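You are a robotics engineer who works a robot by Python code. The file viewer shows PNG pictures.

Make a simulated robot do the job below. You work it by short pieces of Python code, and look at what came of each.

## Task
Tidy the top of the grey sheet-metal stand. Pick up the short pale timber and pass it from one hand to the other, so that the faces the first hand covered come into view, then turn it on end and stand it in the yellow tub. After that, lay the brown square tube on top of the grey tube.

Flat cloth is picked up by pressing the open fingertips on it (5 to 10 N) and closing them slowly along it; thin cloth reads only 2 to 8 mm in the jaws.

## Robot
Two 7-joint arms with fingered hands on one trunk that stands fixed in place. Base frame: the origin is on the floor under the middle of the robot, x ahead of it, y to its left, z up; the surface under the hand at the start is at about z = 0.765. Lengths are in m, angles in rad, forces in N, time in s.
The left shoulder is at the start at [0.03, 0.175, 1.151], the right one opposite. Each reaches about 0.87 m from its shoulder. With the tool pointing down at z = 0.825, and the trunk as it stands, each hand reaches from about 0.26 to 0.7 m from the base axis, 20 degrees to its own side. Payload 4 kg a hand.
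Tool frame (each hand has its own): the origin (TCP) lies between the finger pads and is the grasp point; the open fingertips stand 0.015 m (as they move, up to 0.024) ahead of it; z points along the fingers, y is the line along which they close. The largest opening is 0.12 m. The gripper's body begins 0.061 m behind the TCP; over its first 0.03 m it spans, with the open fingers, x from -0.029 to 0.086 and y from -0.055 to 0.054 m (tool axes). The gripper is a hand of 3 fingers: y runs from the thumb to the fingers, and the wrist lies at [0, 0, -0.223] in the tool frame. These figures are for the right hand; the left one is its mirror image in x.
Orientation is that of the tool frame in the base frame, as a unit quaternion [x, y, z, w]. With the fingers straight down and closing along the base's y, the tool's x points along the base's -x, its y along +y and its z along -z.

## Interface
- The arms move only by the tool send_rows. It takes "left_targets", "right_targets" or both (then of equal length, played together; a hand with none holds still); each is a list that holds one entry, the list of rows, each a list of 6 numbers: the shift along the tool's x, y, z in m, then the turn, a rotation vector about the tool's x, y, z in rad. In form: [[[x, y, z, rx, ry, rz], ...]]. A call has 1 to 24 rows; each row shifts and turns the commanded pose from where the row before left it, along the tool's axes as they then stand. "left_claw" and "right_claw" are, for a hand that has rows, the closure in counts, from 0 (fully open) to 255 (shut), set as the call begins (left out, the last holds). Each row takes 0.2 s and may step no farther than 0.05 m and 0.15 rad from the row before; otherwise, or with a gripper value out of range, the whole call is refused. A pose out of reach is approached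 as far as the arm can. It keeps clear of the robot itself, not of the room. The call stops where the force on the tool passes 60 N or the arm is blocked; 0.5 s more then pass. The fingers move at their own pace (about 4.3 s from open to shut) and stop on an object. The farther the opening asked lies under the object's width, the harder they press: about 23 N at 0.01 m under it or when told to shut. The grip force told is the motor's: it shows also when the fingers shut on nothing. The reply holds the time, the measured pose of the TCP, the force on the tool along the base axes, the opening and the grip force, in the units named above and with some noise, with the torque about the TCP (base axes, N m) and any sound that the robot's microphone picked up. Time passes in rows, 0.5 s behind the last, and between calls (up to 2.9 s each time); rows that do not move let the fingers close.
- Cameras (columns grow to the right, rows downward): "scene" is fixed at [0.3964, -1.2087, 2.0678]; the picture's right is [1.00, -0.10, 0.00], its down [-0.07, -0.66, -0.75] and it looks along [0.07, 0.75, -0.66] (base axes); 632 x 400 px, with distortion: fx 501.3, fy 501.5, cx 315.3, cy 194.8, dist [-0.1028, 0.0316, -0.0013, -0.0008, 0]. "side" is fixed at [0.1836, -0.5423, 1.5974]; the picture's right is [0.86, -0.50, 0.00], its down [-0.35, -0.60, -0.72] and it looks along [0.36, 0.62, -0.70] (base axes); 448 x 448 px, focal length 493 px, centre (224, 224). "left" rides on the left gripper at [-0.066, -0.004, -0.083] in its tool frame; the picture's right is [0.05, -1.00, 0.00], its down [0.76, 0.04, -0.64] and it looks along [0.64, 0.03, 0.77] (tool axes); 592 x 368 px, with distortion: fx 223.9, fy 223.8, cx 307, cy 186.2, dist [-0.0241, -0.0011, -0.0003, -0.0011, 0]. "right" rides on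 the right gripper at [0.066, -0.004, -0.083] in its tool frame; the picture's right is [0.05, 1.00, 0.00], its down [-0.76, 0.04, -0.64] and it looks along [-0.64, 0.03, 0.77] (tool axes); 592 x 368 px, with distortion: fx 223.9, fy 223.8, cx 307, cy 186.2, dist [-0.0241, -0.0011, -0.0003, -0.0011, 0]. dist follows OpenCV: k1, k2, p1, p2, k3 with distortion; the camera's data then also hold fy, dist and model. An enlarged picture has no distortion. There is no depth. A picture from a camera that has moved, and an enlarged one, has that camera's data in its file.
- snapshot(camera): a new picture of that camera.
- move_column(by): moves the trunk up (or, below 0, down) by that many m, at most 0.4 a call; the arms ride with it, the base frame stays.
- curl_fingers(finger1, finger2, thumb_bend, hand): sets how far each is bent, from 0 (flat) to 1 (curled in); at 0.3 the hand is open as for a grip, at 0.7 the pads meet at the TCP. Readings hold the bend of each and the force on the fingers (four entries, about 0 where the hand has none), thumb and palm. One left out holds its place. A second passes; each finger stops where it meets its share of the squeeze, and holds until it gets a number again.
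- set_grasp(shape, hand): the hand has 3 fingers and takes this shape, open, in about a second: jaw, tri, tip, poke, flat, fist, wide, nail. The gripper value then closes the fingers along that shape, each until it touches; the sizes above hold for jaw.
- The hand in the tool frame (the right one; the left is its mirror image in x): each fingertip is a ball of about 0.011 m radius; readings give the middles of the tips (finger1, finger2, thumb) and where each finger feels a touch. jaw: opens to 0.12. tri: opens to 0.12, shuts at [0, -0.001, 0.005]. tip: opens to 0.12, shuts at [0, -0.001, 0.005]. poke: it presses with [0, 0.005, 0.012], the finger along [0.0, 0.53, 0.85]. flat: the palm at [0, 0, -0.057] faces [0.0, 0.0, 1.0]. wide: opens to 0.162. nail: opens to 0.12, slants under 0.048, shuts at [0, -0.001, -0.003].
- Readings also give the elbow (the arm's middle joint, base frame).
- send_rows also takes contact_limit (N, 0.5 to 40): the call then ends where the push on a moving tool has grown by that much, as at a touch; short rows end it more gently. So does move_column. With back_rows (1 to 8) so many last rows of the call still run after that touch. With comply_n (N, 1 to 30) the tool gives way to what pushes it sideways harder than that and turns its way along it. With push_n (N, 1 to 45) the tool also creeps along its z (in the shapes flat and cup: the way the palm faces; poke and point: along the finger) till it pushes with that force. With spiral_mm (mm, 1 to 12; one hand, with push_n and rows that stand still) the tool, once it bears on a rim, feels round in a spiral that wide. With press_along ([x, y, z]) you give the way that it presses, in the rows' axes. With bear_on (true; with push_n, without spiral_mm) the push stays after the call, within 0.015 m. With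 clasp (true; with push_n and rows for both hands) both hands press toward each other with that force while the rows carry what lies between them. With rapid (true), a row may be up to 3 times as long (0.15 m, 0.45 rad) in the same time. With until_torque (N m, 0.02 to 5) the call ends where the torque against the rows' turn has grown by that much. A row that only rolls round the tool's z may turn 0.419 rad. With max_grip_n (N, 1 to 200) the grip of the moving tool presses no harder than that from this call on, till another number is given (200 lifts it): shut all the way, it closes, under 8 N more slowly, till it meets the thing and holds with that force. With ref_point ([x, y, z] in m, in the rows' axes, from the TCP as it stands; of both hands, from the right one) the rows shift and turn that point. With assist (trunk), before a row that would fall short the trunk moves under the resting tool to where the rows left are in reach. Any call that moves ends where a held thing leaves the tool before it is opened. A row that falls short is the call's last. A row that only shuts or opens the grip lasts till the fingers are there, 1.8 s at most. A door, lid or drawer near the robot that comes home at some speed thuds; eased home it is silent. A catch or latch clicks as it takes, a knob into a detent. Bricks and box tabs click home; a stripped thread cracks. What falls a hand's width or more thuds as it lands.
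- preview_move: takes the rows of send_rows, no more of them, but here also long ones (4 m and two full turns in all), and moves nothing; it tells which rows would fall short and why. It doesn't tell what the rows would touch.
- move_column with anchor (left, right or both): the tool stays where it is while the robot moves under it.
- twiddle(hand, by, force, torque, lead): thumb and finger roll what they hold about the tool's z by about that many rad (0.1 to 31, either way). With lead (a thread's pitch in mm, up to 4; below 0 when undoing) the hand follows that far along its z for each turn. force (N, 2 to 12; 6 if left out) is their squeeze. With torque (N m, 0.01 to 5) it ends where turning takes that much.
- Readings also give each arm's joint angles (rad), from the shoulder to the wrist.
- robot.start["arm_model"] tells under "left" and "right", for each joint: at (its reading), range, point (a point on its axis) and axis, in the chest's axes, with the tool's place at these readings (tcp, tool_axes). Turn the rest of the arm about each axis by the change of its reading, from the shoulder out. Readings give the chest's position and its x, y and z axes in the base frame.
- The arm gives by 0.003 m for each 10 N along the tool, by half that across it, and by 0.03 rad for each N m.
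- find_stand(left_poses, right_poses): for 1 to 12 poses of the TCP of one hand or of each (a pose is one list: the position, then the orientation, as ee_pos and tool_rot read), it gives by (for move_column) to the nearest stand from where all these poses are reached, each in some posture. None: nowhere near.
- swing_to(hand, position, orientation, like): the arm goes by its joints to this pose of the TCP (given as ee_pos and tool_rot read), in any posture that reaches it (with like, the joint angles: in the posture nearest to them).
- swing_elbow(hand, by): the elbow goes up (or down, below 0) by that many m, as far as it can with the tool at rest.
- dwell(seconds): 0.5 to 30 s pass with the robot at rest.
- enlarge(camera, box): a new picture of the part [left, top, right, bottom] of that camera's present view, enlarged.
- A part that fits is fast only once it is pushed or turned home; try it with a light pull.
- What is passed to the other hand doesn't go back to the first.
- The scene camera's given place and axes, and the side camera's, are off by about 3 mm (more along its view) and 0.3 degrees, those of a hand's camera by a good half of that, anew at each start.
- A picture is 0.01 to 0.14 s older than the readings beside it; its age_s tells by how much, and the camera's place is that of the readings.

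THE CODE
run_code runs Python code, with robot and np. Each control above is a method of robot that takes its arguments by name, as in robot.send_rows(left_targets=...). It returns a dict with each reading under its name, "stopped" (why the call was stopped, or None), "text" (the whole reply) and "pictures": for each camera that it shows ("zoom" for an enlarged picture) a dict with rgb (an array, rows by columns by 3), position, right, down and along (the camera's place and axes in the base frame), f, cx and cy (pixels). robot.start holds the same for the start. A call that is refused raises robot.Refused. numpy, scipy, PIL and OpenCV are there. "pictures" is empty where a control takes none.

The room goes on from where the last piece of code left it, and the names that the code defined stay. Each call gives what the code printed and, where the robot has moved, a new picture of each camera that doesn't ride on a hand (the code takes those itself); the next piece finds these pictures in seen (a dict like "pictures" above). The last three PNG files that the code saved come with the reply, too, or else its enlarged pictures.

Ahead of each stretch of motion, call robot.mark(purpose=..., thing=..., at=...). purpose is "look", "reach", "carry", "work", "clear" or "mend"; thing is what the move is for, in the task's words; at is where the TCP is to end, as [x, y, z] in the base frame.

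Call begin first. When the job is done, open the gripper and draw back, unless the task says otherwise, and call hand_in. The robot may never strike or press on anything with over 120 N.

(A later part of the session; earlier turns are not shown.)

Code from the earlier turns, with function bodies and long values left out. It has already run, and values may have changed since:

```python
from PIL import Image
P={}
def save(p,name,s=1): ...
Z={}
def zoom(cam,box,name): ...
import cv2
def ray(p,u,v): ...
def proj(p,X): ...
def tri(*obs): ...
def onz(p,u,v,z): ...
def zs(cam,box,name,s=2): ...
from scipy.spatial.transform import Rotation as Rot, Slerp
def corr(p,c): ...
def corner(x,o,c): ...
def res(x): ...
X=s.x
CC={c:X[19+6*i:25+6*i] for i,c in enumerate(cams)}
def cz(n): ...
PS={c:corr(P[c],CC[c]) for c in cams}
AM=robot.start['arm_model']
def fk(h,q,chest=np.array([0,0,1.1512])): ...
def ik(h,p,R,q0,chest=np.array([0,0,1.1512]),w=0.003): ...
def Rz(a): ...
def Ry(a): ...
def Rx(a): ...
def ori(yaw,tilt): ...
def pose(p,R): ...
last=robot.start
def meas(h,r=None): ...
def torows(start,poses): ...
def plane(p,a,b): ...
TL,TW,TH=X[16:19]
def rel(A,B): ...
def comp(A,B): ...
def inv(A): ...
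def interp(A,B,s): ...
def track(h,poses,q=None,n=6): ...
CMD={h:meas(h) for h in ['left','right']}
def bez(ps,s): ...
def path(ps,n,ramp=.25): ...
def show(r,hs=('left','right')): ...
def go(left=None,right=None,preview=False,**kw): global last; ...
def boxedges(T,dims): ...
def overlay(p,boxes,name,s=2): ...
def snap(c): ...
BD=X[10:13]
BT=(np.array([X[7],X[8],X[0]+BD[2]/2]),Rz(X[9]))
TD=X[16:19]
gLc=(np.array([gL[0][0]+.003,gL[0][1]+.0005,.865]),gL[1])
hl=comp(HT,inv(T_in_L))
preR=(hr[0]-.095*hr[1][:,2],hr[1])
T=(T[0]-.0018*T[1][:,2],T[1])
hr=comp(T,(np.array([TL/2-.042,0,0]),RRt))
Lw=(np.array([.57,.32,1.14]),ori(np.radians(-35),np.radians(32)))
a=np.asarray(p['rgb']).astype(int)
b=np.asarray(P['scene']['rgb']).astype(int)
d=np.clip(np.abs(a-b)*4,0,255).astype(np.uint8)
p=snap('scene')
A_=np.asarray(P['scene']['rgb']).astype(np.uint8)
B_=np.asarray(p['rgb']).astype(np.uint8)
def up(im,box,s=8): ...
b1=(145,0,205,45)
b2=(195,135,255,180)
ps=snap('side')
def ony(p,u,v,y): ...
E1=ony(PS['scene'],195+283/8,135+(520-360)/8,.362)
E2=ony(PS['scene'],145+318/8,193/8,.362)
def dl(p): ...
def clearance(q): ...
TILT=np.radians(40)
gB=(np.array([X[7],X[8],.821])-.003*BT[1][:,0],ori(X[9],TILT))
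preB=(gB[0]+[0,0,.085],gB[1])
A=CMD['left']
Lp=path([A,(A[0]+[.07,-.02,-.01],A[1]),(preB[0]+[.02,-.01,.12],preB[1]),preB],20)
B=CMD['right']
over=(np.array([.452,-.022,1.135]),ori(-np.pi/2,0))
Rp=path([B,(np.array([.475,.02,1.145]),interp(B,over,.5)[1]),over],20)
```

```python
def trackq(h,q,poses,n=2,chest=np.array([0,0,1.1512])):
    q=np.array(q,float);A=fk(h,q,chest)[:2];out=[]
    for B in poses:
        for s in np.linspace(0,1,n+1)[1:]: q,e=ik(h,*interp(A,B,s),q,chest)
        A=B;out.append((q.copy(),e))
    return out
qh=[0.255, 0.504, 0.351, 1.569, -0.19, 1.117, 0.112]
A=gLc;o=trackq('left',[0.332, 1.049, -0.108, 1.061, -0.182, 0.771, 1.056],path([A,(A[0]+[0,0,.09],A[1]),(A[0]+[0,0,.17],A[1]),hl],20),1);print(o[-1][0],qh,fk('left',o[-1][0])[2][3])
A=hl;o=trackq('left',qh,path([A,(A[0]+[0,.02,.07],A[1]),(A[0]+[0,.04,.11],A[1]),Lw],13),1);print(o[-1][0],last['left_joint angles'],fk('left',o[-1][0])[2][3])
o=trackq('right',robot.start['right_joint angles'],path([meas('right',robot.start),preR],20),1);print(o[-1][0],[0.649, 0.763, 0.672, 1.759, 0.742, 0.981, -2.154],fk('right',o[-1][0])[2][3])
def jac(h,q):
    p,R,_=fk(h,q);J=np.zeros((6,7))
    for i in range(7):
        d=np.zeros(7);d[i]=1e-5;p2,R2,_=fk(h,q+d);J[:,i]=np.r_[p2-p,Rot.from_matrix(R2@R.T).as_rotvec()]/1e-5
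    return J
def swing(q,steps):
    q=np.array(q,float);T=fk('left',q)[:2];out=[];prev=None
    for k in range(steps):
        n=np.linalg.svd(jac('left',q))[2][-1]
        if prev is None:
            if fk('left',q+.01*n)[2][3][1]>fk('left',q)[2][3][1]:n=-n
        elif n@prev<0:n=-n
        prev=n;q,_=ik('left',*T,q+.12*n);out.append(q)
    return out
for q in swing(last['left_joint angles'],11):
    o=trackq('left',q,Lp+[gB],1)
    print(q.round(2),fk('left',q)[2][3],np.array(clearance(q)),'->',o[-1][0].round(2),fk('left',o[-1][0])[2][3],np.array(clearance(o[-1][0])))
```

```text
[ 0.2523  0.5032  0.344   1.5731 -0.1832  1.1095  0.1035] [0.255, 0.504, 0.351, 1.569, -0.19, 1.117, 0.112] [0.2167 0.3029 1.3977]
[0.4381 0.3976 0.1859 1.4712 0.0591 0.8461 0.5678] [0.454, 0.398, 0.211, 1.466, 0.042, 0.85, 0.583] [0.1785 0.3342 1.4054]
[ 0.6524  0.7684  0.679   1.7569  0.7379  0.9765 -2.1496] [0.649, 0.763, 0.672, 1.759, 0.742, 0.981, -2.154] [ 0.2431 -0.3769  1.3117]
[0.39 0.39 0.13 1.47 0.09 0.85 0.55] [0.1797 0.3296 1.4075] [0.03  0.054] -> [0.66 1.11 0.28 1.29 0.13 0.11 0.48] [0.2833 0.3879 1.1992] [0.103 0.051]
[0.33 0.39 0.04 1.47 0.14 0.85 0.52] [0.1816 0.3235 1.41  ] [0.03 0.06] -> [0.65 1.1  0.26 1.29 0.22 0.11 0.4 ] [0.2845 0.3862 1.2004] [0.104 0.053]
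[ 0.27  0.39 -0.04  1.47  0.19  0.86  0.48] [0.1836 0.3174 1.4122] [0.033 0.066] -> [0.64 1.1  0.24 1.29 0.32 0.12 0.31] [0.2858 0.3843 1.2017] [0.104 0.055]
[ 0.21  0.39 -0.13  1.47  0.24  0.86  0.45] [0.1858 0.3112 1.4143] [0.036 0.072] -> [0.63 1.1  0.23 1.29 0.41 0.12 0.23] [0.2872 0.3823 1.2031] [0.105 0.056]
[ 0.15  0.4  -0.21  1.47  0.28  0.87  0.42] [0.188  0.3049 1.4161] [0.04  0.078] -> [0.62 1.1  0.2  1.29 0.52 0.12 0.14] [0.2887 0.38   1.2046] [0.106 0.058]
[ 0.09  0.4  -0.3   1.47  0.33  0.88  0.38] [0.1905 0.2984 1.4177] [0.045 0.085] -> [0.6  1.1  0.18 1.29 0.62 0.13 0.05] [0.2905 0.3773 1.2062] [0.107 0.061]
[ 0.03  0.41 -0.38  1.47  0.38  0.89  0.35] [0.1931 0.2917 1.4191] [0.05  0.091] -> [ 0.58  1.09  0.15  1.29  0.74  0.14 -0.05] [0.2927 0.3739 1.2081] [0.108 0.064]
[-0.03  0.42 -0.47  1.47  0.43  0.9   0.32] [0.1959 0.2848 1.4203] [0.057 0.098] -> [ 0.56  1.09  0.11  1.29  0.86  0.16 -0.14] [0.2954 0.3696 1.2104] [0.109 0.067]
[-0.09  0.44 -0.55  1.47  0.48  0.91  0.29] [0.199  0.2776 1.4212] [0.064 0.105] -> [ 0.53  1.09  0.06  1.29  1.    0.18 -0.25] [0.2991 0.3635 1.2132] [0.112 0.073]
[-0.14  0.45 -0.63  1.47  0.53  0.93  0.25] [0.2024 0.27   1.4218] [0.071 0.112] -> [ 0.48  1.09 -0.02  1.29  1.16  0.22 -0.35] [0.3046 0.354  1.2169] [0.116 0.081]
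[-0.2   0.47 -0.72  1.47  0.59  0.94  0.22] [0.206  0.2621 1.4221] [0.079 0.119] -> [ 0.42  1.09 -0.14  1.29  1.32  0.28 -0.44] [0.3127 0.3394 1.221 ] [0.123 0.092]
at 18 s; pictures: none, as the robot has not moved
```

```python
A=CMD['left']
Lmid=(np.array([.66,.32,1.07]),ori(np.radians(-20),np.radians(36)))
Lp1=path([A,(A[0]+[.06,-.02,-.005],A[1]),Lmid],10)
o=trackq('left',last['left_joint angles'],Lp1,1)
for q,e in o:print(q.round(2),fk('left',q)[2][3],np.array(clearance(q)))
qm=o[-1][0]
Lp2=path([Lmid,(gB[0]+[0,0,.17],gB[1]),(gB[0]+[0,0,.11],gB[1]),gB],10)
for q in swing(qm,12)[3:]:
    o=trackq('left',q,Lp2,1)
    print(q.round(2),fk('left',q)[2][3],np.array(clearance(q)),'->',o[-1][0].round(2),fk('left',o[-1][0])[2][3],np.array(clearance(o[-1][0])))
```

```text
[0.45 0.41 0.21 1.46 0.04 0.85 0.58] [0.1807 0.3359 1.403 ] [0.032 0.051]
[0.43 0.43 0.21 1.43 0.03 0.85 0.6 ] [0.1888 0.3351 1.3985] [0.039 0.055]
[0.41 0.48 0.2  1.38 0.01 0.85 0.63] [0.2018 0.3335 1.3906] [0.05  0.061]
[0.39 0.52 0.19 1.34 0.01 0.83 0.67] [0.2137 0.3319 1.3827] [0.061 0.067]
[ 0.37  0.56  0.17  1.31 -0.    0.79  0.7 ] [0.2239 0.3304 1.3753] [0.069 0.073]
[ 0.36  0.59  0.15  1.3  -0.    0.74  0.74] [0.2323 0.3293 1.3685] [0.076 0.078]
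[ 0.35  0.62  0.14  1.3  -0.    0.69  0.77] [0.2389 0.3285 1.3627] [0.081 0.081]
[0.35 0.64 0.12 1.31 0.   0.63 0.81] [0.2443 0.3278 1.3577] [0.085 0.083]
[0.34 0.65 0.11 1.31 0.   0.6  0.83] [0.2472 0.3275 1.3549] [0.087 0.084]
[0.34 0.65 0.1  1.32 0.   0.59 0.84] [0.2481 0.3274 1.354 ] [0.088 0.084]
[ 0.17  0.66 -0.17  1.32  0.3   0.6   0.64] [0.2562 0.301  1.363 ] [0.098 0.104] -> [0.63 1.1  0.23 1.29 0.39 0.12 0.25] [0.2867 0.3829 1.2027] [0.105 0.056]
[ 0.13  0.66 -0.24  1.32  0.37  0.61  0.59] [0.2585 0.2941 1.3645] [0.102 0.109] -> [0.62 1.1  0.21 1.29 0.49 0.12 0.16] [0.2883 0.3806 1.2042] [0.105 0.058]
[ 0.09  0.67 -0.31  1.32  0.45  0.62  0.55] [0.261  0.2869 1.3658] [0.107 0.115] -> [0.6  1.1  0.19 1.29 0.6  0.13 0.07] [0.2901 0.3779 1.2058] [0.106 0.06 ]
[ 0.05  0.68 -0.38  1.32  0.52  0.64  0.5 ] [0.2635 0.2795 1.3667] [0.111 0.12 ] -> [ 0.59  1.09  0.16  1.29  0.72  0.14 -0.03] [0.2923 0.3745 1.2078] [0.108 0.063]
[ 0.01  0.69 -0.45  1.32  0.59  0.65  0.46] [0.2663 0.2719 1.3673] [0.117 0.126] -> [ 0.56  1.09  0.12  1.29  0.85  0.16 -0.14] [0.2951 0.3701 1.2102] [0.109 0.067]
[-0.04  0.7  -0.52  1.32  0.67  0.67  0.42] [0.2692 0.264  1.3675] [0.123 0.132] -> [ 0.53  1.09  0.06  1.29  1.    0.18 -0.25] [0.299  0.3636 1.2132] [0.112 0.073]
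[-0.08  0.72 -0.6   1.32  0.74  0.69  0.38] [0.2723 0.2558 1.3672] [0.13  0.138] -> [ 0.48  1.09 -0.02  1.29  1.17  0.22 -0.36] [0.305  0.3535 1.2171] [0.116 0.081]
[-0.11  0.74 -0.67  1.32  0.81  0.72  0.34] [0.2756 0.2473 1.3665] [0.137 0.145] -> [ 0.41  1.09 -0.15  1.29  1.33  0.29 -0.44] [0.3133 0.3382 1.2212] [0.124 0.093]
[-0.15  0.76 -0.74  1.32  0.88  0.75  0.3 ] [0.2791 0.2386 1.3652] [0.145 0.151] -> [ 0.33  1.11 -0.28  1.29  1.47  0.36 -0.48] [0.3223 0.3202 1.2237] [0.134 0.107]
at 18 s; pictures: none, as the robot has not moved
```

```python
def fkJ(h,q,chest=np.array([0,0,1.1512])):
    m=AM[h];R=np.eye(3);t=np.zeros(3);pts=[];axs=[]
    for i in range(7):
        p=np.array(m['point'][i]);a=np.array(m['axis'][i]);a/=np.linalg.norm(a)
        pts.append(R@p+t+chest);axs.append(R@a)
        Ri=cv2.Rodrigues(a*(q[i]-m['at'][i]))[0]
        t=R@(p-Ri@p)+t;R=R@Ri
    p=R@np.array(m['tcp'])+t+chest;pts=np.array(pts);axs=np.array(axs)
    return p,R@np.array(m['tool_axes']).T,np.vstack([np.cross(axs,p-pts).T,axs.T])
def sim(h,q,poses,n=5,chest=np.array([0,0,1.1512])):
    q=np.array(q,float);out=[]
    for B in poses:
        for k in list(range(n,0,-1))+[1]:
            p,R,J=fkJ(h,q,chest);e=np.r_[B[0]-p,cv2.Rodrigues(B[1]@R.T)[0].ravel()]/k
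            q=q+J.T@np.linalg.solve(J@J.T+1e-5*np.eye(6),e)
        out.append(q)
    return out
def top(q):
    s=[np.array(q)]+swing(q,16);return max(s,key=lambda q:fk('left',q)[2][3][2])
A=CMD['left']
for pos in [[.67,.32,.92],[.67,.28,.92],[.67,.22,.92],[.70,.33,.92],[.72,.34,.91]]:
  for yaw,tl in [(-13,40),(5,40),(-13,46),(-30,40)]:
    Lmid=(np.array(pos),ori(np.radians(yaw),np.radians(tl)))
    Lp1=path([A,(A[0]+[.08,-.03,-.01],A[1]),Lmid],14)
    o1=sim('left',last['left_joint angles'],Lp1)
    Lp2=path([Lmid,(gB[0]+[0,0,.09],gB[1]),(gB[0]+[0,0,.08],gB[1]),gB],10)
    o2=sim('left',o1[-1],Lp2);o3=sim('left',top(o1[-1]),Lp2)
    print(pos,yaw,tl,'mid',np.array(clearance(o1[-1])),o1[-1][4:6].round(2),'grasp',np.array(clearance(o2[-1])),'with swing',np.array(clearance(o3[-1])),o3[-1][4:6].round(2))
```

```text
[0.67, 0.32, 0.92] -13 40 mid [0.111 0.081] [0.07 0.16] grasp [0.103 0.049] with swing [0.131 0.104] [1.44 0.34]
[0.67, 0.32, 0.92] 5 40 mid [0.144 0.129] [ 0.11 -0.01] grasp [0.102 0.046] with swing [0.096 0.019] [-1.21  0.24]
[0.67, 0.32, 0.92] -13 46 mid [0.102 0.058] [0.11 0.03] grasp [0.103 0.05 ] with swing [0.123 0.092] [1.31 0.28]
[0.67, 0.32, 0.92] -30 40 mid [0.106 0.062] [0.08 0.44] grasp [0.103 0.051] with swing [0.128 0.1  ] [1.4  0.32]
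[0.67, 0.28, 0.92] -13 40 mid [0.122 0.098] [0.05 0.09] grasp [0.102 0.048] with swing [0.14  0.113] [1.52 0.4 ]
[0.67, 0.28, 0.92] 5 40 mid [0.166 0.148] [ 0.12 -0.05] grasp [0.101 0.045] with swing [0.096 0.021] [-1.16  0.22]
[0.67, 0.28, 0.92] -13 46 mid [0.11  0.075] [ 0.09 -0.04] grasp [0.103 0.049] with swing [0.095 0.016] [-1.26  0.26]
[0.67, 0.28, 0.92] -30 40 mid [0.111 0.073] [0.06 0.35] grasp [0.103 0.051] with swing [0.133 0.105] [1.45 0.35]
[0.67, 0.22, 0.92] -13 40 mid [0.147 0.128] [0.04 0.01] grasp [0.102 0.047] with swing [0.127 0.098] [1.39 0.31]
[0.67, 0.22, 0.92] 5 40 mid [0.205 0.18 ] [ 0.14 -0.07] grasp [0.101 0.043] with swing [0.101 0.043] [-0.37  0.12]
[0.67, 0.22, 0.92] -13 46 mid [0.131 0.108] [ 0.08 -0.14] grasp [0.102 0.048] with swing [0.139 0.111] [-1.63 -0.39]
[0.67, 0.22, 0.92] -30 40 mid [0.125 0.095] [0.03 0.24] grasp [0.103 0.05 ] with swing [0.135 0.107] [1.47 0.37]
[0.7, 0.33, 0.92] -13 40 mid [0.121 0.09 ] [0.06 0.27] grasp [0.103 0.049] with swing [0.117 0.083] [1.2  0.23]
[0.7, 0.33, 0.92] 5 40 mid [0.152 0.131] [0.08 0.09] grasp [0.102 0.046] with swing [0.109 0.066] [0.83 0.15]
[0.7, 0.33, 0.92] -13 46 mid [0.11 0.07] [0.11 0.13] grasp [0.103 0.05 ] with swing [0.14  0.113] [1.53 0.4 ]
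[0.7, 0.33, 0.92] -30 40 mid [0.115 0.076] [0.07 0.56] grasp [0.103 0.051] with swing [0.119 0.085] [1.23 0.24]
[0.72, 0.34, 0.91] -13 40 mid [0.127 0.096] [0.06 0.34] grasp [0.103 0.049] with swing [0.115 0.078] [1.11 0.21]
[0.72, 0.34, 0.91] 5 40 mid [0.156 0.13 ] [0.08 0.15] grasp [0.102 0.047] with swing [0.106 0.059] [0.52 0.13]
[0.72, 0.34, 0.91] -13 46 mid [0.116 0.077] [0.11 0.21] grasp [0.103 0.05 ] with swing [0.134 0.107] [1.47 0.37]
[0.72, 0.34, 0.91] -30 40 mid [0.121 0.086] [0.06 0.66] grasp [0.103 0.051] with swing [0.115 0.079] [1.13 0.21]
at 18 s; pictures: none, as the robot has not moved
```

```python
A=CMD['left']
Lmid=(np.array([.67,.31,.925]),ori(X[9],np.radians(39)))
Lp1=path([A,(A[0]+[.09,-.025,.0],A[1]),(np.array([.68,.305,1.06]),Lmid[1]),Lmid],20)
o1=sim('left',last['left_joint angles'],Lp1)
ok=True
for q,l,rr in zip(o1,Lp1,Rp):
    tp=[rr[0]+s*rr[1][:,2] for s in np.linspace(0,.211,15)]
    hp=[l[0]+l[1]@np.array(v) for v in([0,-.07,0],[0,-.07,-.04],[0,-.04,-.08],[0,0,-.22])]
    dm=min(np.linalg.norm(a-b) for a in tp for b in hp);ok&=dm>.065
    print(fk('left',q)[2][3],np.array(clearance(q)),round(dm,3))
pv=go(left=Lp1,right=Rp,preview=True)
if ok and 'every row is in reach' in pv['text']:
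    robot.mark(purpose='carry',thing='short pale timber',at=[.455,-.02,.98])
    r=go(left=Lp1,right=Rp)
    T_in_R=rel(hr,T)
    Tn=comp(meas('right'),T_in_R)
    p=snap('right');Z['r6']=p;overlay(p,[(Tn,TD)],'r6.png')
```

```text
[0.1794 0.336  1.4037] [0.031 0.05 ] 0.077
[0.1839 0.3356 1.4013] [0.035 0.053] 0.08
[0.1912 0.3348 1.3971] [0.041 0.056] 0.086
[0.2011 0.3334 1.3912] [0.05 0.06] 0.093
[0.213  0.3312 1.3837] [0.06  0.067] 0.103
[0.2245 0.3288 1.3758] [0.07  0.074] 0.113
[0.2339 0.3268 1.3687] [0.078 0.08 ] 0.123
[0.2414 0.3254 1.3624] [0.084 0.084] 0.133
[0.2477 0.3245 1.3566] [0.089 0.086] 0.145
[0.2533 0.3242 1.3507] [0.093 0.087] 0.159
[0.2585 0.3244 1.3444] [0.097 0.088] 0.176
[0.2636 0.3251 1.3376] [0.1   0.089] 0.195
[0.2686 0.3264 1.3301] [0.104 0.09 ] 0.217
[0.2734 0.3283 1.3218] [0.107 0.09 ] 0.241
[0.278  0.3308 1.3127] [0.109 0.089] 0.263
[0.2819 0.3335 1.3037] [0.111 0.089] 0.284
[0.2848 0.3359 1.2963] [0.113 0.088] 0.301
[0.2867 0.3377 1.2907] [0.113 0.087] 0.313
[0.2878 0.3389 1.2873] [0.114 0.087] 0.32
[0.2882 0.3393 1.2861] [0.114 0.086] 0.323
left 20 max step 0.018 0.048
right 20 max step 0.007 0.131
every row is in reach
left fingertips at the last pose, as now bent (base frame): [[0.7, 0.371, 0.93], [0.677, 0.376, 0.911], [0.657, 0.243, 0.921]]
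right fingertips at the last pose, as now bent (base frame): [[0.475, -0.007, 1.13], [0.475, -0.037, 1.13], [0.429, -0.022, 1.133]]
left 20 max step 0.018 0.048
right 20 max step 0.007 0.131
t 22.7 stopped None chest [0.0004, 0.0001, 1.151]
left pos [0.6709 0.3104 0.9244] err [ 0.0009  0.0004 -0.0006] roterr [ 0.0044  0.0048 -0.0066]
   {'contact_force': [-0.7, -0.4, 0.3], 'ft_torque': [0.01, 0.0, -0.04], 'opening': 0.1129, 'grasp_force': 0.1, 'bend': [0.33, 0.33, 0.33], 'finger forces': [0.1, 0.0, 0.1, 0.1, 0.0, 0.0], 'fingertips': [[-0.0146, 0.0665, 0.0052], [0.0158, 0.066, 0.0053], [0.0006, -0.068, 0.0039]], 'joint angles': [0.401, 0.881, 0.11, 1.415, 0.038, 0.18, 0.817], 'elbow': [0.2906, 0.3358, 1.2856], "joints allow a turn about the tool's z of": [4.712, -3.142]}
right pos [ 0.4521 -0.0215  1.1366] err [0.0001 0.0005 0.0016] roterr [ 0.0028 -0.0028  0.0028]
   {'contact_force': [-0.2, -0.3, -2.5], 'ft_torque': [0.02, -0.01, -0.03], 'opening': 0.0269, 'grasp_force': 22.8, 'bend': [0.62, 0.62, 0.62], 'finger forces': [10.4, 9.9, 0.1, 0.0, 20.2, 0.0], 'fingertips': [[0.0152, 0.0238, 0.004], [-0.0149, 0.0241, 0.0045], [0.0001, -0.0231, 0.0014]], 'touch': [[0.0149, 0.0161, 0.004], [-0.0143, 0.0158, 0.0045], [0.0002, -0.014, 0.0025]], 'joint angles': [-0.768, 0.536, -0.412, 1.623, -0.127, 1.159, 0.452], 'elbow': [0.1833, -0.1479, 1.4499], "joints allow a turn about the tool's z of": [3.491, -3.84]}
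at 23 s; pictures: scene, side, r6.png
```

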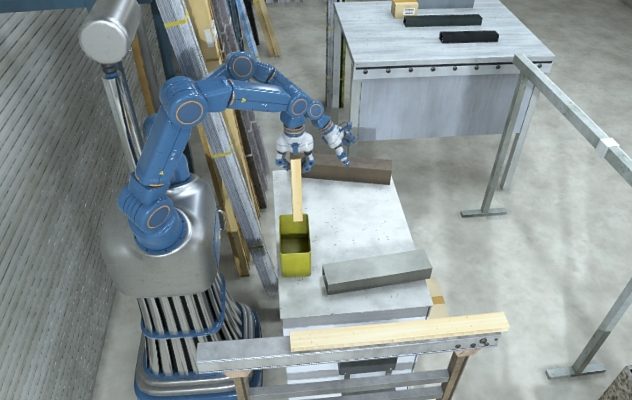

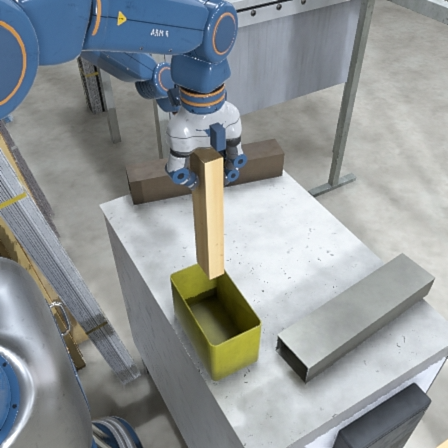

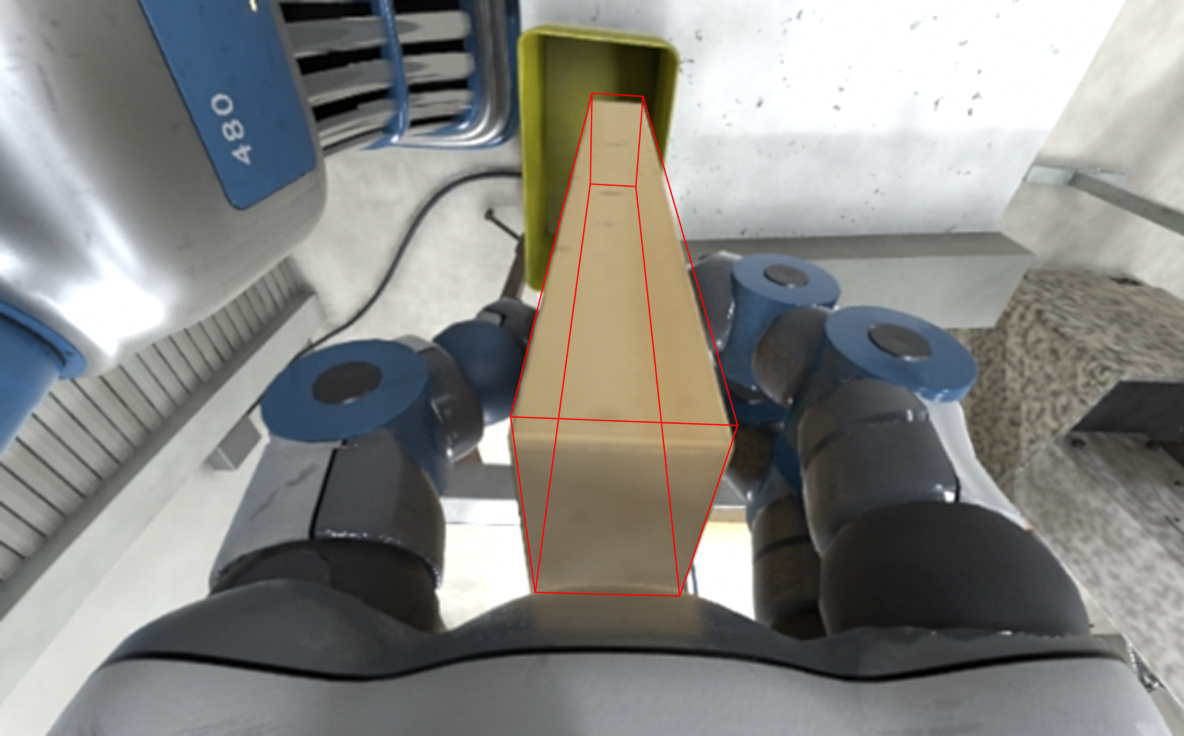

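```python
Tv=(meas('right')[0]+np.array([0,-.001,.043-TL/2]),Rz(0))
TUB=(np.array([.4396,-.0625,.8265]),Rz(-.028));TUBD=[.098,.172,.119]
p=robot.enlarge(camera='side',box=[110,135,330,385])['pictures']['zoom'];overlay(corr(p,CC['side']),[(Tv,[TH,TW,TL]),(TUB,TUBD)],'g1.png')
p=robot.enlarge(camera='scene',box=[240,150,350,280])['pictures']['zoom'];overlay(corr(p,CC['scene']),[(Tv,[TH,TW,TL]),(TUB,TUBD)],'g2.png')
def cmpb():
    B_=np.asarray(snap('scene')['rgb']).astype(np.uint8)
    Image.fromarray(np.vstack([np.hstack([up(A_,b1),up(B_,b1)]),np.hstack([up(A_,b2),up(B_,b2)])])).save('cmp.png')
cmpb()
```

```text
at 23 s; pictures: g1.png, g2.png, cmp.png
```

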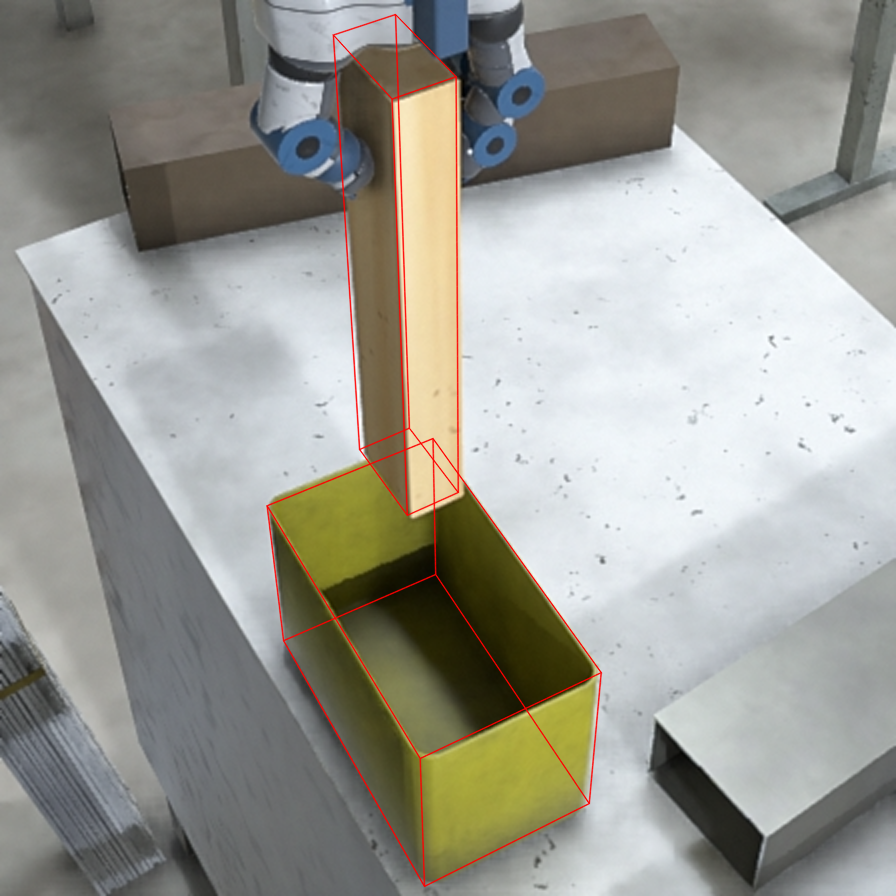

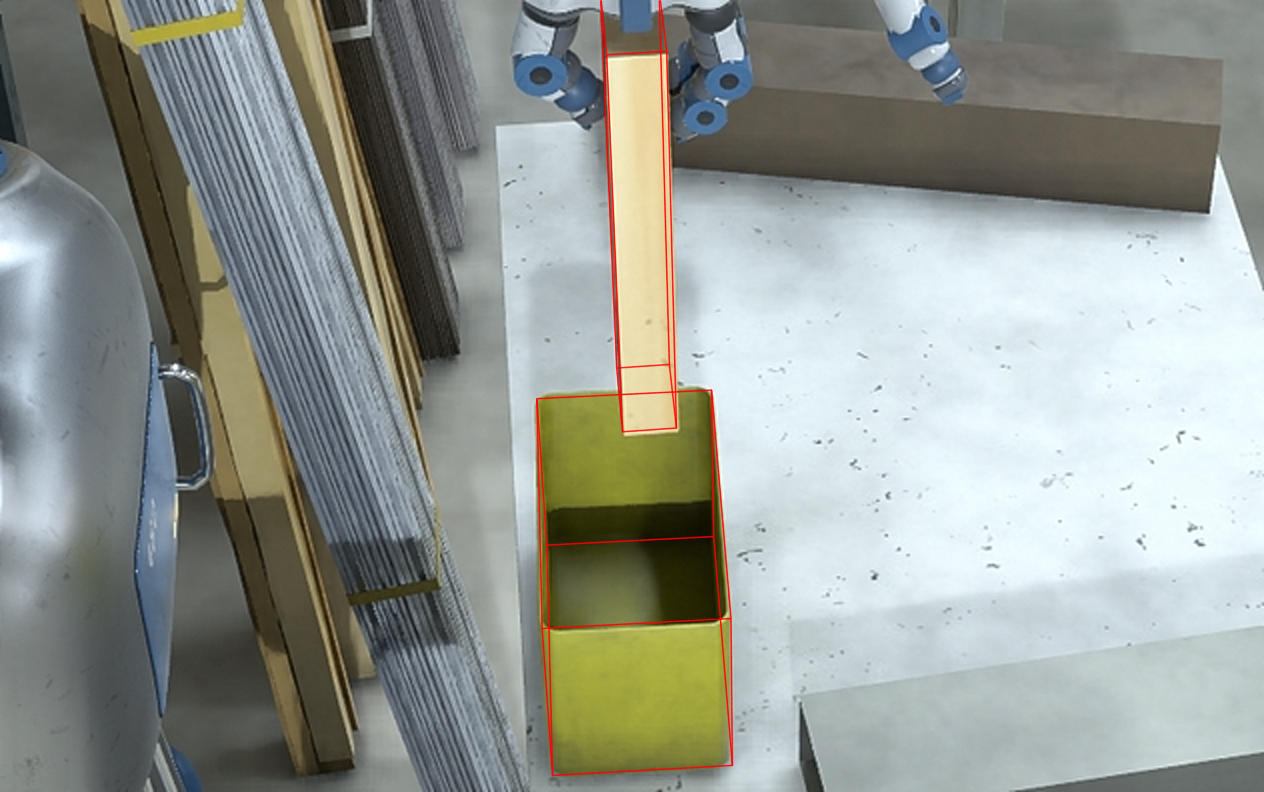

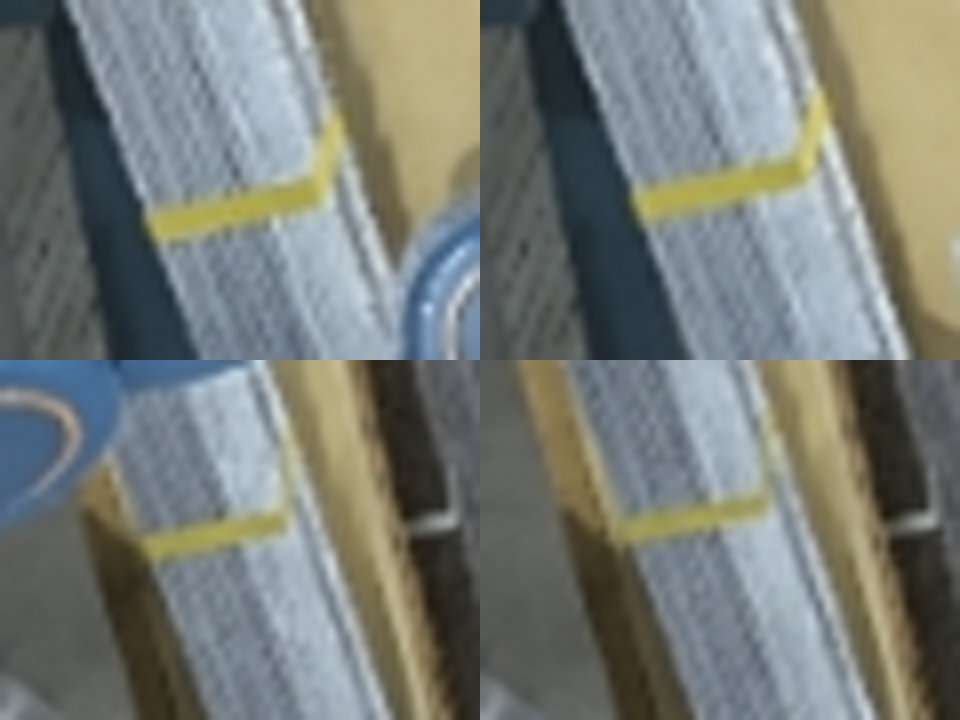

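```python
B=CMD['right'];Rv=B[1]
r=go(right=path([B,(np.array([.453,-.020,.992]),Rv)],7))
if not r['stopped']:
    r=go(right=[(np.array([.453,-.020,.992-.0025*k]),Rv) for k in range(1,10)],contact_limit=3)
p=robot.enlarge(camera='side',box=[110,135,330,385])['pictures']['zoom']
Tv=(meas('right')[0]+np.array([0,-.001,.043-TL/2]),Rz(0))
overlay(corr(p,CC['side']),[(Tv,[TH,TW,TL])],'g1.png')
p=snap('right');overlay(p,[(Tv,[TH,TW,TL])],'r7.png')
```

```text
right 7 max step 0.027 0.0
t 24.6 stopped None chest [0.0003, 0.0, 1.1507]
right pos [ 0.4515 -0.0213  0.9937] err [-0.0015 -0.0013  0.0017] roterr [ 0.0028 -0.0028  0.0028]
   {'contact_force': [-0.2, 0.0, -2.1], 'ft_torque': [0.0, 0.0, 0.0], 'opening': 0.0269, 'grasp_force': 23.4, 'bend': [0.62, 0.62, 0.62], 'finger forces': [10.2, 9.8, 0.0, 0.1, 20.1, 0.0], 'fingertips': [[0.0145, 0.0224, 0.0042], [-0.0144, 0.0239, 0.0045], [0.0, -0.0232, 0.0026]], 'touch': [[0.0147, 0.016, 0.0042], [-0.0143, 0.0158, 0.0039], [0.0, -0.0145, 0.0019]], 'joint angles': [-0.684, 0.733, -0.41, 1.81, -0.082, 0.766, 0.415], 'elbow': [0.2306, -0.115, 1.4106], "joints allow a turn about the tool's z of": [3.491, -4.014]}
right 9 max step 0.003 0.0
t 26.5 stopped stopped in row 7 (right hand): the force on the tool changed by as much as was asked; the commanded pose now lies on the row's line, as far along as the tool got chest [0.0003, 0.0, 1.1507]
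right pos [ 0.4532 -0.0192  0.9802] err [0.0002 0.0008 0.0107] roterr [ 0.0028 -0.0028  0.0028]
   {'contact_force': [-0.1, -0.2, -1.0], 'ft_torque': [-0.01, -0.03, 0.0], 'opening': 0.0268, 'grasp_force': 23.2, 'bend': [0.62, 0.62, 0.62], 'finger forces': [10.3, 10.1, 0.1, 0.0, 20.5, 0.0], 'fingertips': [[0.0145, 0.0224, 0.0042], [-0.0144, 0.0239, 0.0045], [0.0, -0.0232, 0.0026]], 'touch': [[0.0151, 0.0167, 0.0044], [-0.0149, 0.016, 0.0039], [0.0001, -0.0139, 0.0017]], 'joint angles': [-0.672, 0.761, -0.403, 1.812, -0.079, 0.735, 0.414], 'elbow': [0.2373, -0.1117, 1.4057], "joints allow a turn about the tool's z of": [3.491, -4.189]}
stopped in row 7 (right hand) the force on the tool changed by as much as was asked; the commanded pose now lies on the row's line, as far along as the tool got
at 27 s; pictures: scene, side, g1.png, r7.png
```

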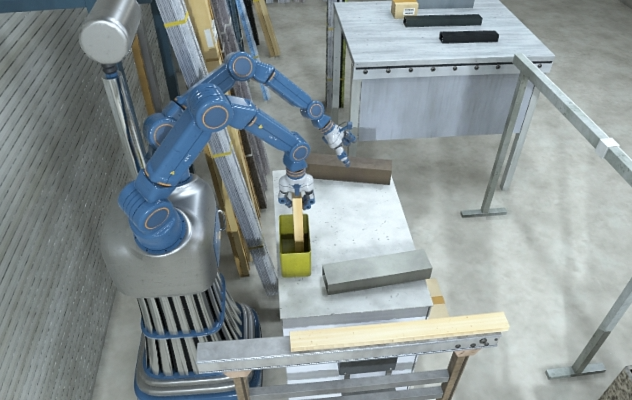

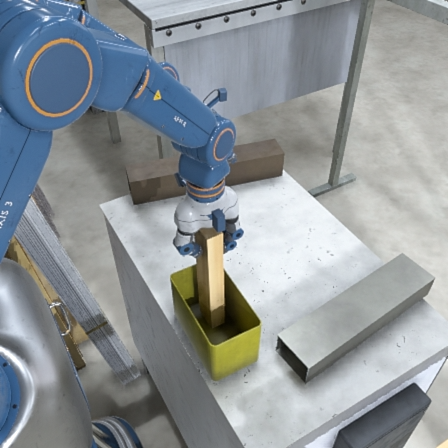

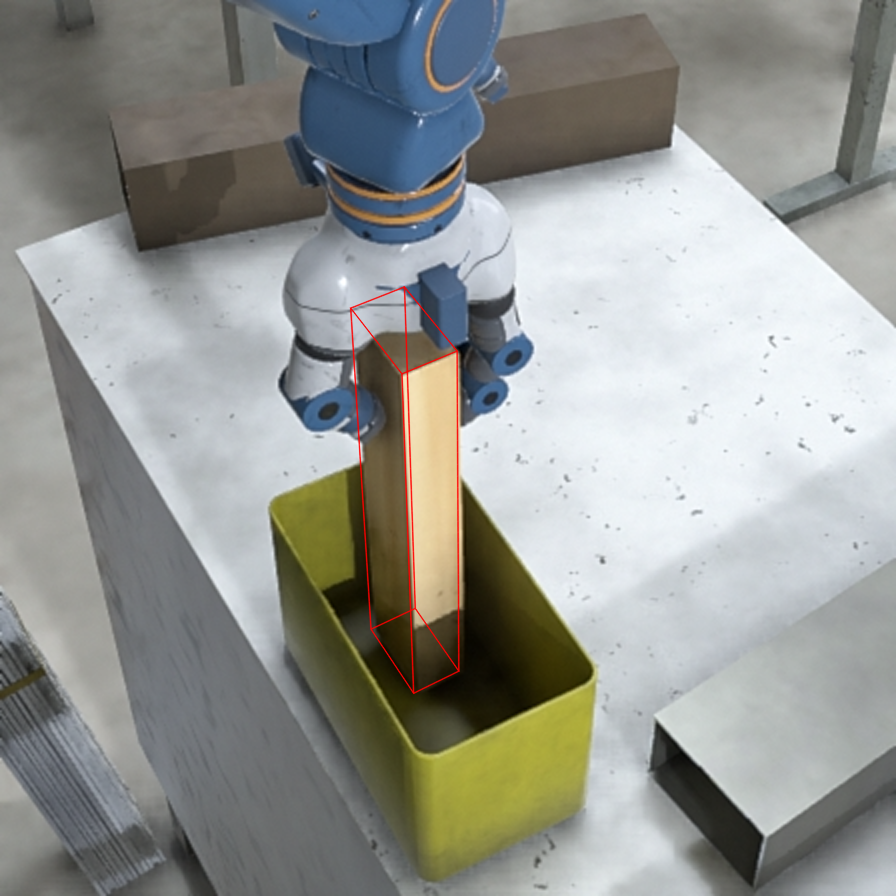

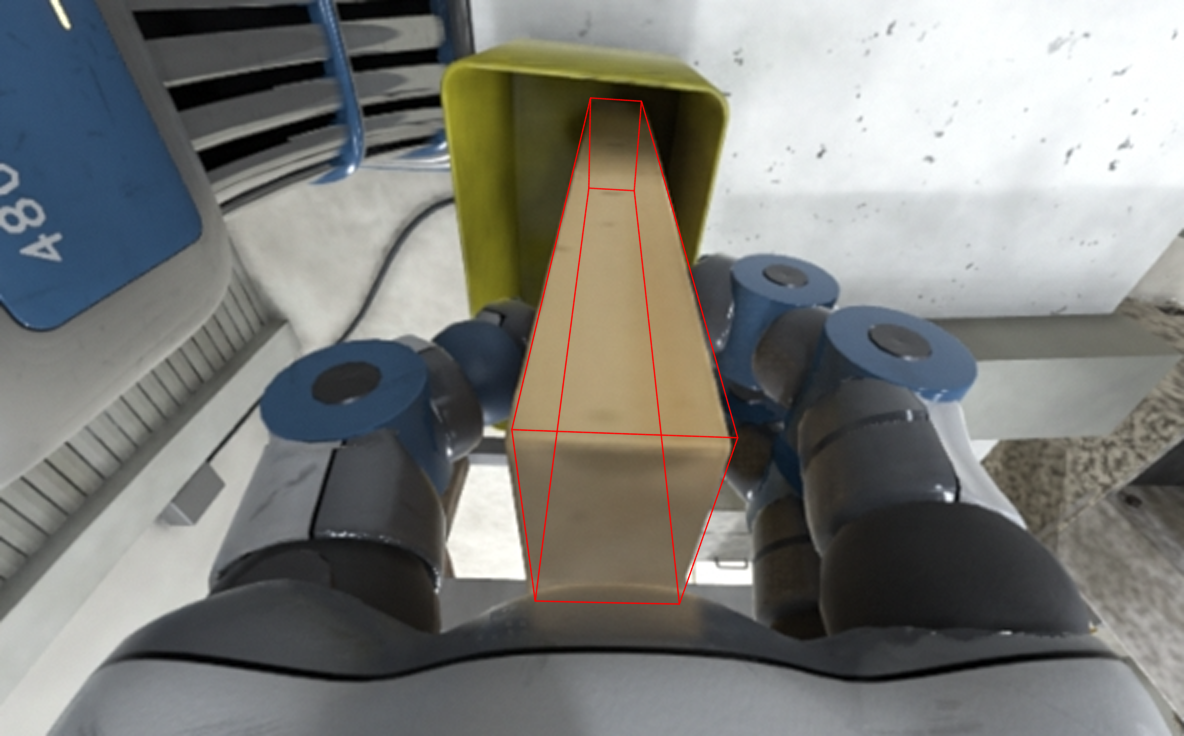

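```python
B=(CMD['right'][0],Rv);CMD['right']=B
park=(np.array([.24,-.46,1.07]),Rv)
Rp2=path([B,(B[0]+[0,0,.10],Rv),(B[0]+[0,0,.11],Rv),(B[0]+[0,0,.13],Rv),(np.array([.44,-.28,1.10]),Rv),park],17)
for q,pp in zip(sim('right',last['right_joint angles'],Rp2),Rp2):print(pp[0],q.round(2),fk('right',q)[2][3])
pv=go(right=Rp2,preview=True)
robot.mark(purpose='clear',thing='short pale timber',at=[float(v) for v in park[0]])
r=go(right=[B],right_claw=110)
p=snap('right');overlay(p,[(Tv,[TH,TW,TL])],'r8.png')
```

```text
[ 0.4532 -0.0192  0.9857] [-0.67  0.76 -0.4   1.8  -0.08  0.75  0.42] [ 0.2357 -0.1123  1.4075]
[ 0.4532 -0.0192  1.002 ] [-0.69  0.73 -0.41  1.79 -0.08  0.8   0.42] [ 0.2287 -0.1162  1.4139]
[ 0.4532 -0.0195  1.0292] [-0.71  0.68 -0.42  1.77 -0.09  0.87  0.43] [ 0.2175 -0.1227  1.4234]
[ 0.4526 -0.0252  1.0666] [-0.73  0.62 -0.43  1.73 -0.1   0.96  0.42] [ 0.2026 -0.1342  1.435 ]
[ 0.4467 -0.0624  1.0903] [-0.71  0.52 -0.46  1.77 -0.13  1.01  0.38] [ 0.186  -0.1608  1.447 ]
[ 0.4368 -0.1072  1.0956] [-0.68  0.43 -0.49  1.84 -0.17  1.    0.32] [ 0.1711 -0.1877  1.4545]
[ 0.4244 -0.1518  1.0966] [-0.63  0.35 -0.53  1.91 -0.21  0.99  0.25] [ 0.1554 -0.2128  1.4593]
[ 0.4096 -0.1956  1.0957] [-0.59  0.27 -0.57  1.97 -0.25  0.97  0.18] [ 0.1387 -0.2358  1.462 ]
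[ 0.3925 -0.2385  1.0937] [-0.54  0.2  -0.61  2.01 -0.29  0.96  0.1 ] [ 0.1208 -0.2565  1.463 ]
[ 0.3731 -0.2804  1.0909] [-0.48  0.13 -0.65  2.05 -0.33  0.96  0.02] [ 0.1022 -0.2744  1.4627]
[ 0.3511 -0.3209  1.0874] [-0.43  0.06 -0.7   2.08 -0.37  0.95 -0.07] [ 0.0832 -0.2894  1.4614]
[ 0.3265 -0.3599  1.0835] [-0.37  0.01 -0.76  2.1  -0.4   0.94 -0.17] [ 0.0644 -0.3013  1.4594]
[ 0.2992 -0.3969  1.0791] [-0.31 -0.05 -0.82  2.11 -0.42  0.94 -0.27] [ 0.0463 -0.3102  1.4572]
[ 0.2746 -0.4257  1.0753] [-0.27 -0.08 -0.87  2.11 -0.44  0.93 -0.37] [ 0.0322 -0.3156  1.4552]
[ 0.2558 -0.4452  1.0724] [-0.24 -0.11 -0.91  2.1  -0.45  0.93 -0.44] [ 0.0226 -0.3184  1.4538]
[ 0.244  -0.4564  1.0706] [-0.22 -0.12 -0.94  2.1  -0.45  0.92 -0.48] [ 0.0171 -0.3199  1.4529]
[ 0.24 -0.46  1.07] [-0.22 -0.13 -0.95  2.1  -0.46  0.92 -0.5 ] [ 0.0153 -0.3203  1.4527]
right 17 max step 0.046 0.0
every row is in reach
right fingertips at the last pose, as now bent (base frame): [[0.262, -0.447, 1.065], [0.262, -0.477, 1.065], [0.216, -0.462, 1.066]]
right 1 max step 0.0 0.0
t 28.1 stopped None chest [0.0003, 0.0001, 1.1507]
right pos [ 0.4522 -0.0201  0.979 ] err [-0.001  -0.0009 -0.0012] roterr [ 0.0028 -0.0028  0.0028]
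   {'contact_force': [0.9, 0.4, 0.7], 'mean force': [-0.01, -0.16, -0.12], 'ft_torque': [-0.02, 0.02, 0.01], 'opening': 0.0672, 'grasp_force': 0.1, 'bend': [0.48, 0.48, 0.48], 'finger forces': [0.0, 0.0, 0.0, 0.0, 0.0, 0.1], 'fingertips': [[0.0154, 0.0438, 0.005], [-0.0147, 0.0435, 0.0044], [0.0002, -0.0454, 0.003]], 'joint angles': [-0.672, 0.761, -0.403, 1.815, -0.079, 0.733, 0.414], 'elbow': [0.2373, -0.1117, 1.4057], "joints allow a turn about the tool's z of": [3.491, -4.189]}
at 28 s; pictures: scene, side, r8.png
```

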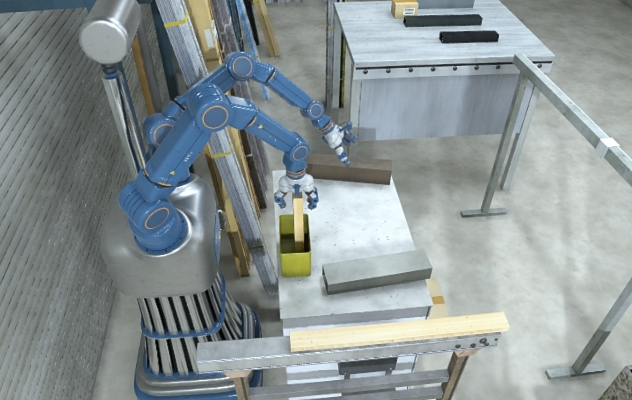

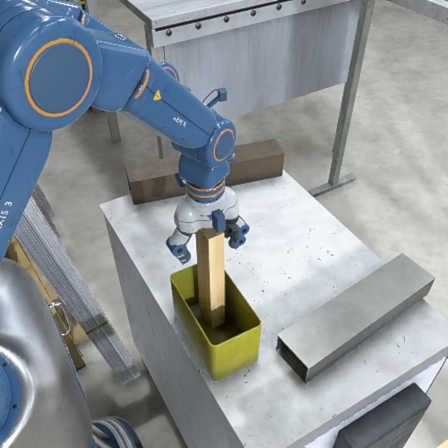

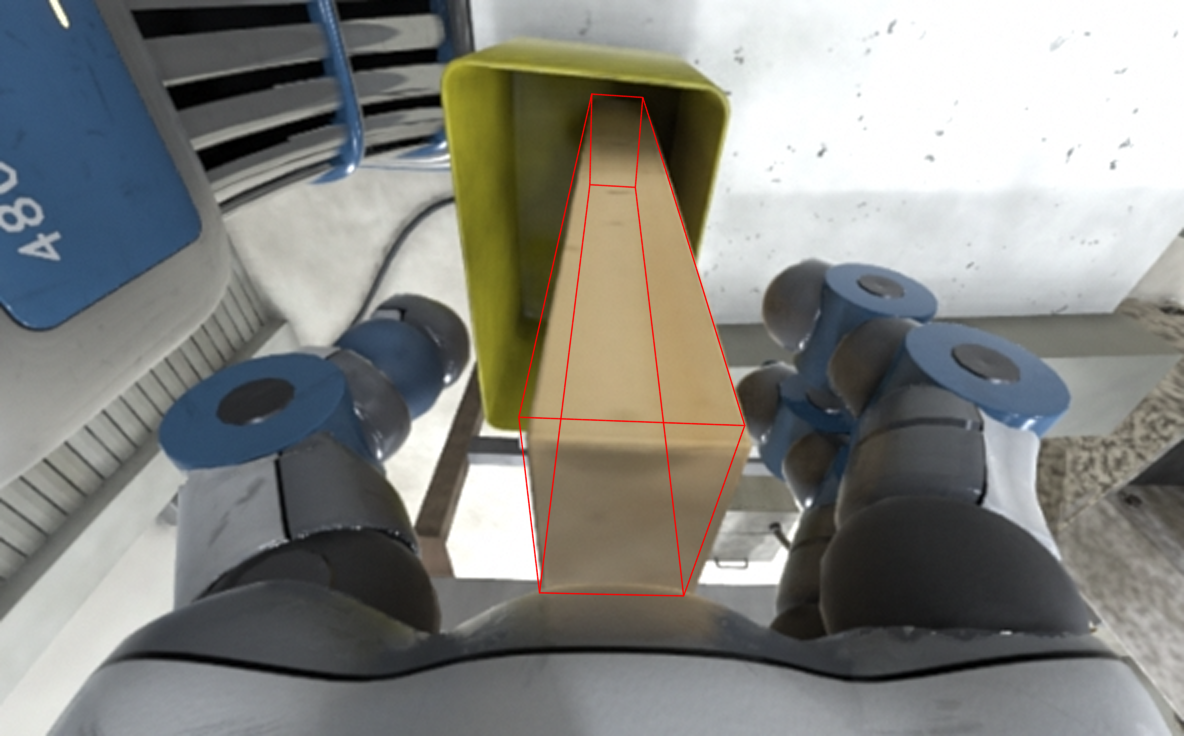

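```python
wall=[onz(PS['scene'],*uv,0) for uv in[(115,280),(95,398)]];print('wall',wall)
Rk=ori(np.radians(-140),0)
park=(np.array([.25,-.46,1.08]),Rk)
Rp2=path([B,(B[0]+[0,0,.10],Rv),(B[0]+[0,0,.11],Rv),(B[0]+[0,0,.13],Rv),(np.array([.45,-.28,1.10]),ori(np.radians(-115),0)),park],18)
qs=sim('right',last['right_joint angles'],Rp2);el=np.array([fk('right',q)[2][3] for q in qs]);print(el[-1],qs[-1],[pp[0] for pp in Rp2[:6]])
pv=go(right=Rp2,preview=True)
if 'every row is in reach' in pv['text'] and el[:,0].min()-max(w[0] for w in wall)>.2:
    robot.mark(purpose='clear',thing='short pale timber',at=[float(v) for v in park[0]])
    r=go(right=Rp2,right_claw=0)
p=snap('left');Z['l9']=p;overlay(p,[(BT,BD)],'l9.png')
```

```text
wall [array([-0.5017,  0.5402,  0.    ]), array([-0.4673, -0.1261,  0.    ])]
[ 0.0154 -0.3236  1.4511] [-0.3195 -0.1319 -1.0109  2.0645 -0.4645  0.965   0.4053] [array([ 0.4532, -0.0192,  0.985 ]), array([ 0.4532, -0.0192,  0.9994]), array([ 0.4532, -0.0193,  1.0235]), array([ 0.453 , -0.0221,  1.057 ]), array([ 0.45  , -0.05  ,  1.0869]), array([ 0.443 , -0.0919,  1.095 ])]
right 18 max step 0.043 0.078
every row is in reach
right fingertips at the last pose, as now bent (base frame): [[0.289, -0.485, 1.074], [0.266, -0.505, 1.074], [0.22, -0.426, 1.076]]
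right 18 max step 0.043 0.078
t 32.0 stopped None chest [0.0004, 0.0001, 1.1513]
right pos [ 0.2495 -0.4613  1.0798] err [-0.0005 -0.0013 -0.0002] roterr [0.0019 0.0007 0.0023]
   {'contact_force': [-0.1, -0.5, 0.8], 'ft_torque': [0.02, 0.0, 0.01], 'opening': 0.1187, 'grasp_force': 0.0, 'bend': [0.29, 0.29, 0.31], 'finger forces': [0.0, 0.1, 0.0, 0.1, 0.1, 0.0], 'fingertips': [[0.0144, 0.071, 0.0049], [-0.0148, 0.0712, 0.0053], [-0.0005, -0.0718, 0.0033]], 'joint angles': [-0.325, -0.138, -1.018, 2.059, -0.466, 0.97, 0.4], 'elbow': [0.0126, -0.3248, 1.448], "joints allow a turn about the tool's z of": [2.618, -4.014]}
at 32 s; pictures: scene, side, l9.png
```

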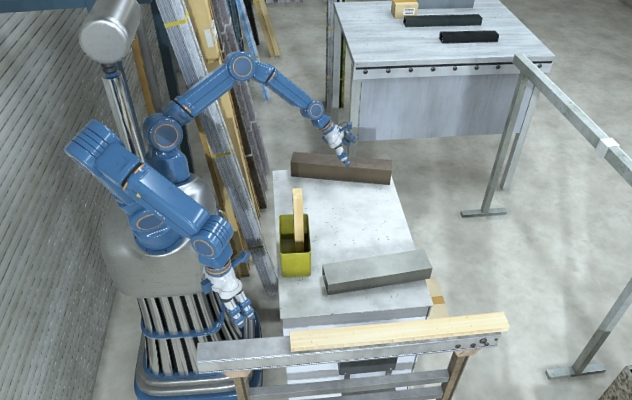

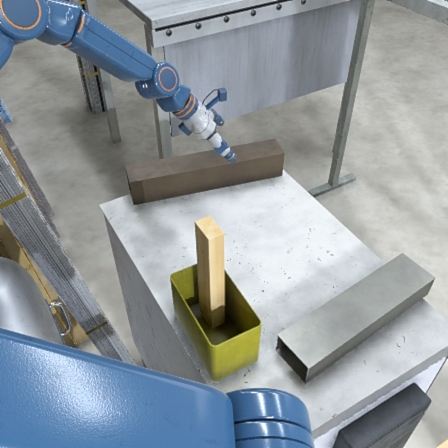

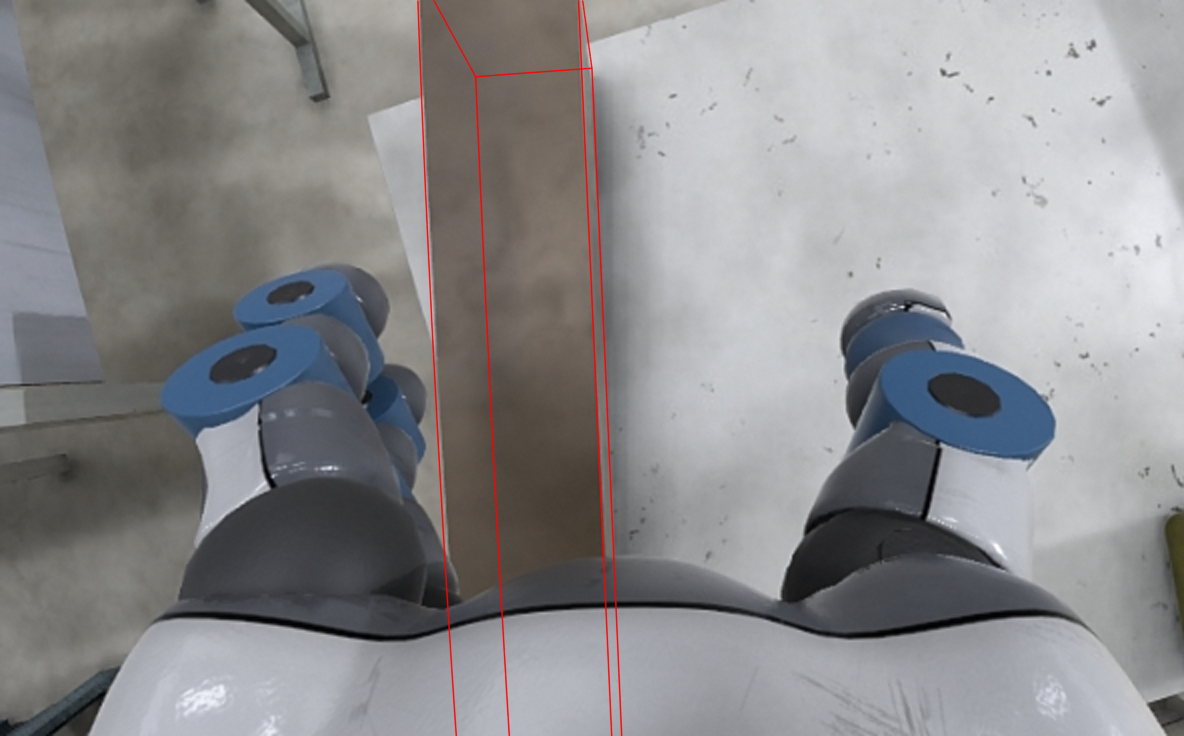

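```python
zs('side',[225,120,300,195],'h1')
overlay(Z['l5'],[(BT,BD)],'l5o.png',4)
Image.open('l5o.png').crop((700,40,1400,1040)).save('l5o.png')
zs('scene',[295,95,375,175],'h2')
```

```text
h1 2943.1 (448, 448, 3)
h2 2467.0 (396, 632, 3)
at 32 s; pictures: h1.png, l5o.png, h2.png
```

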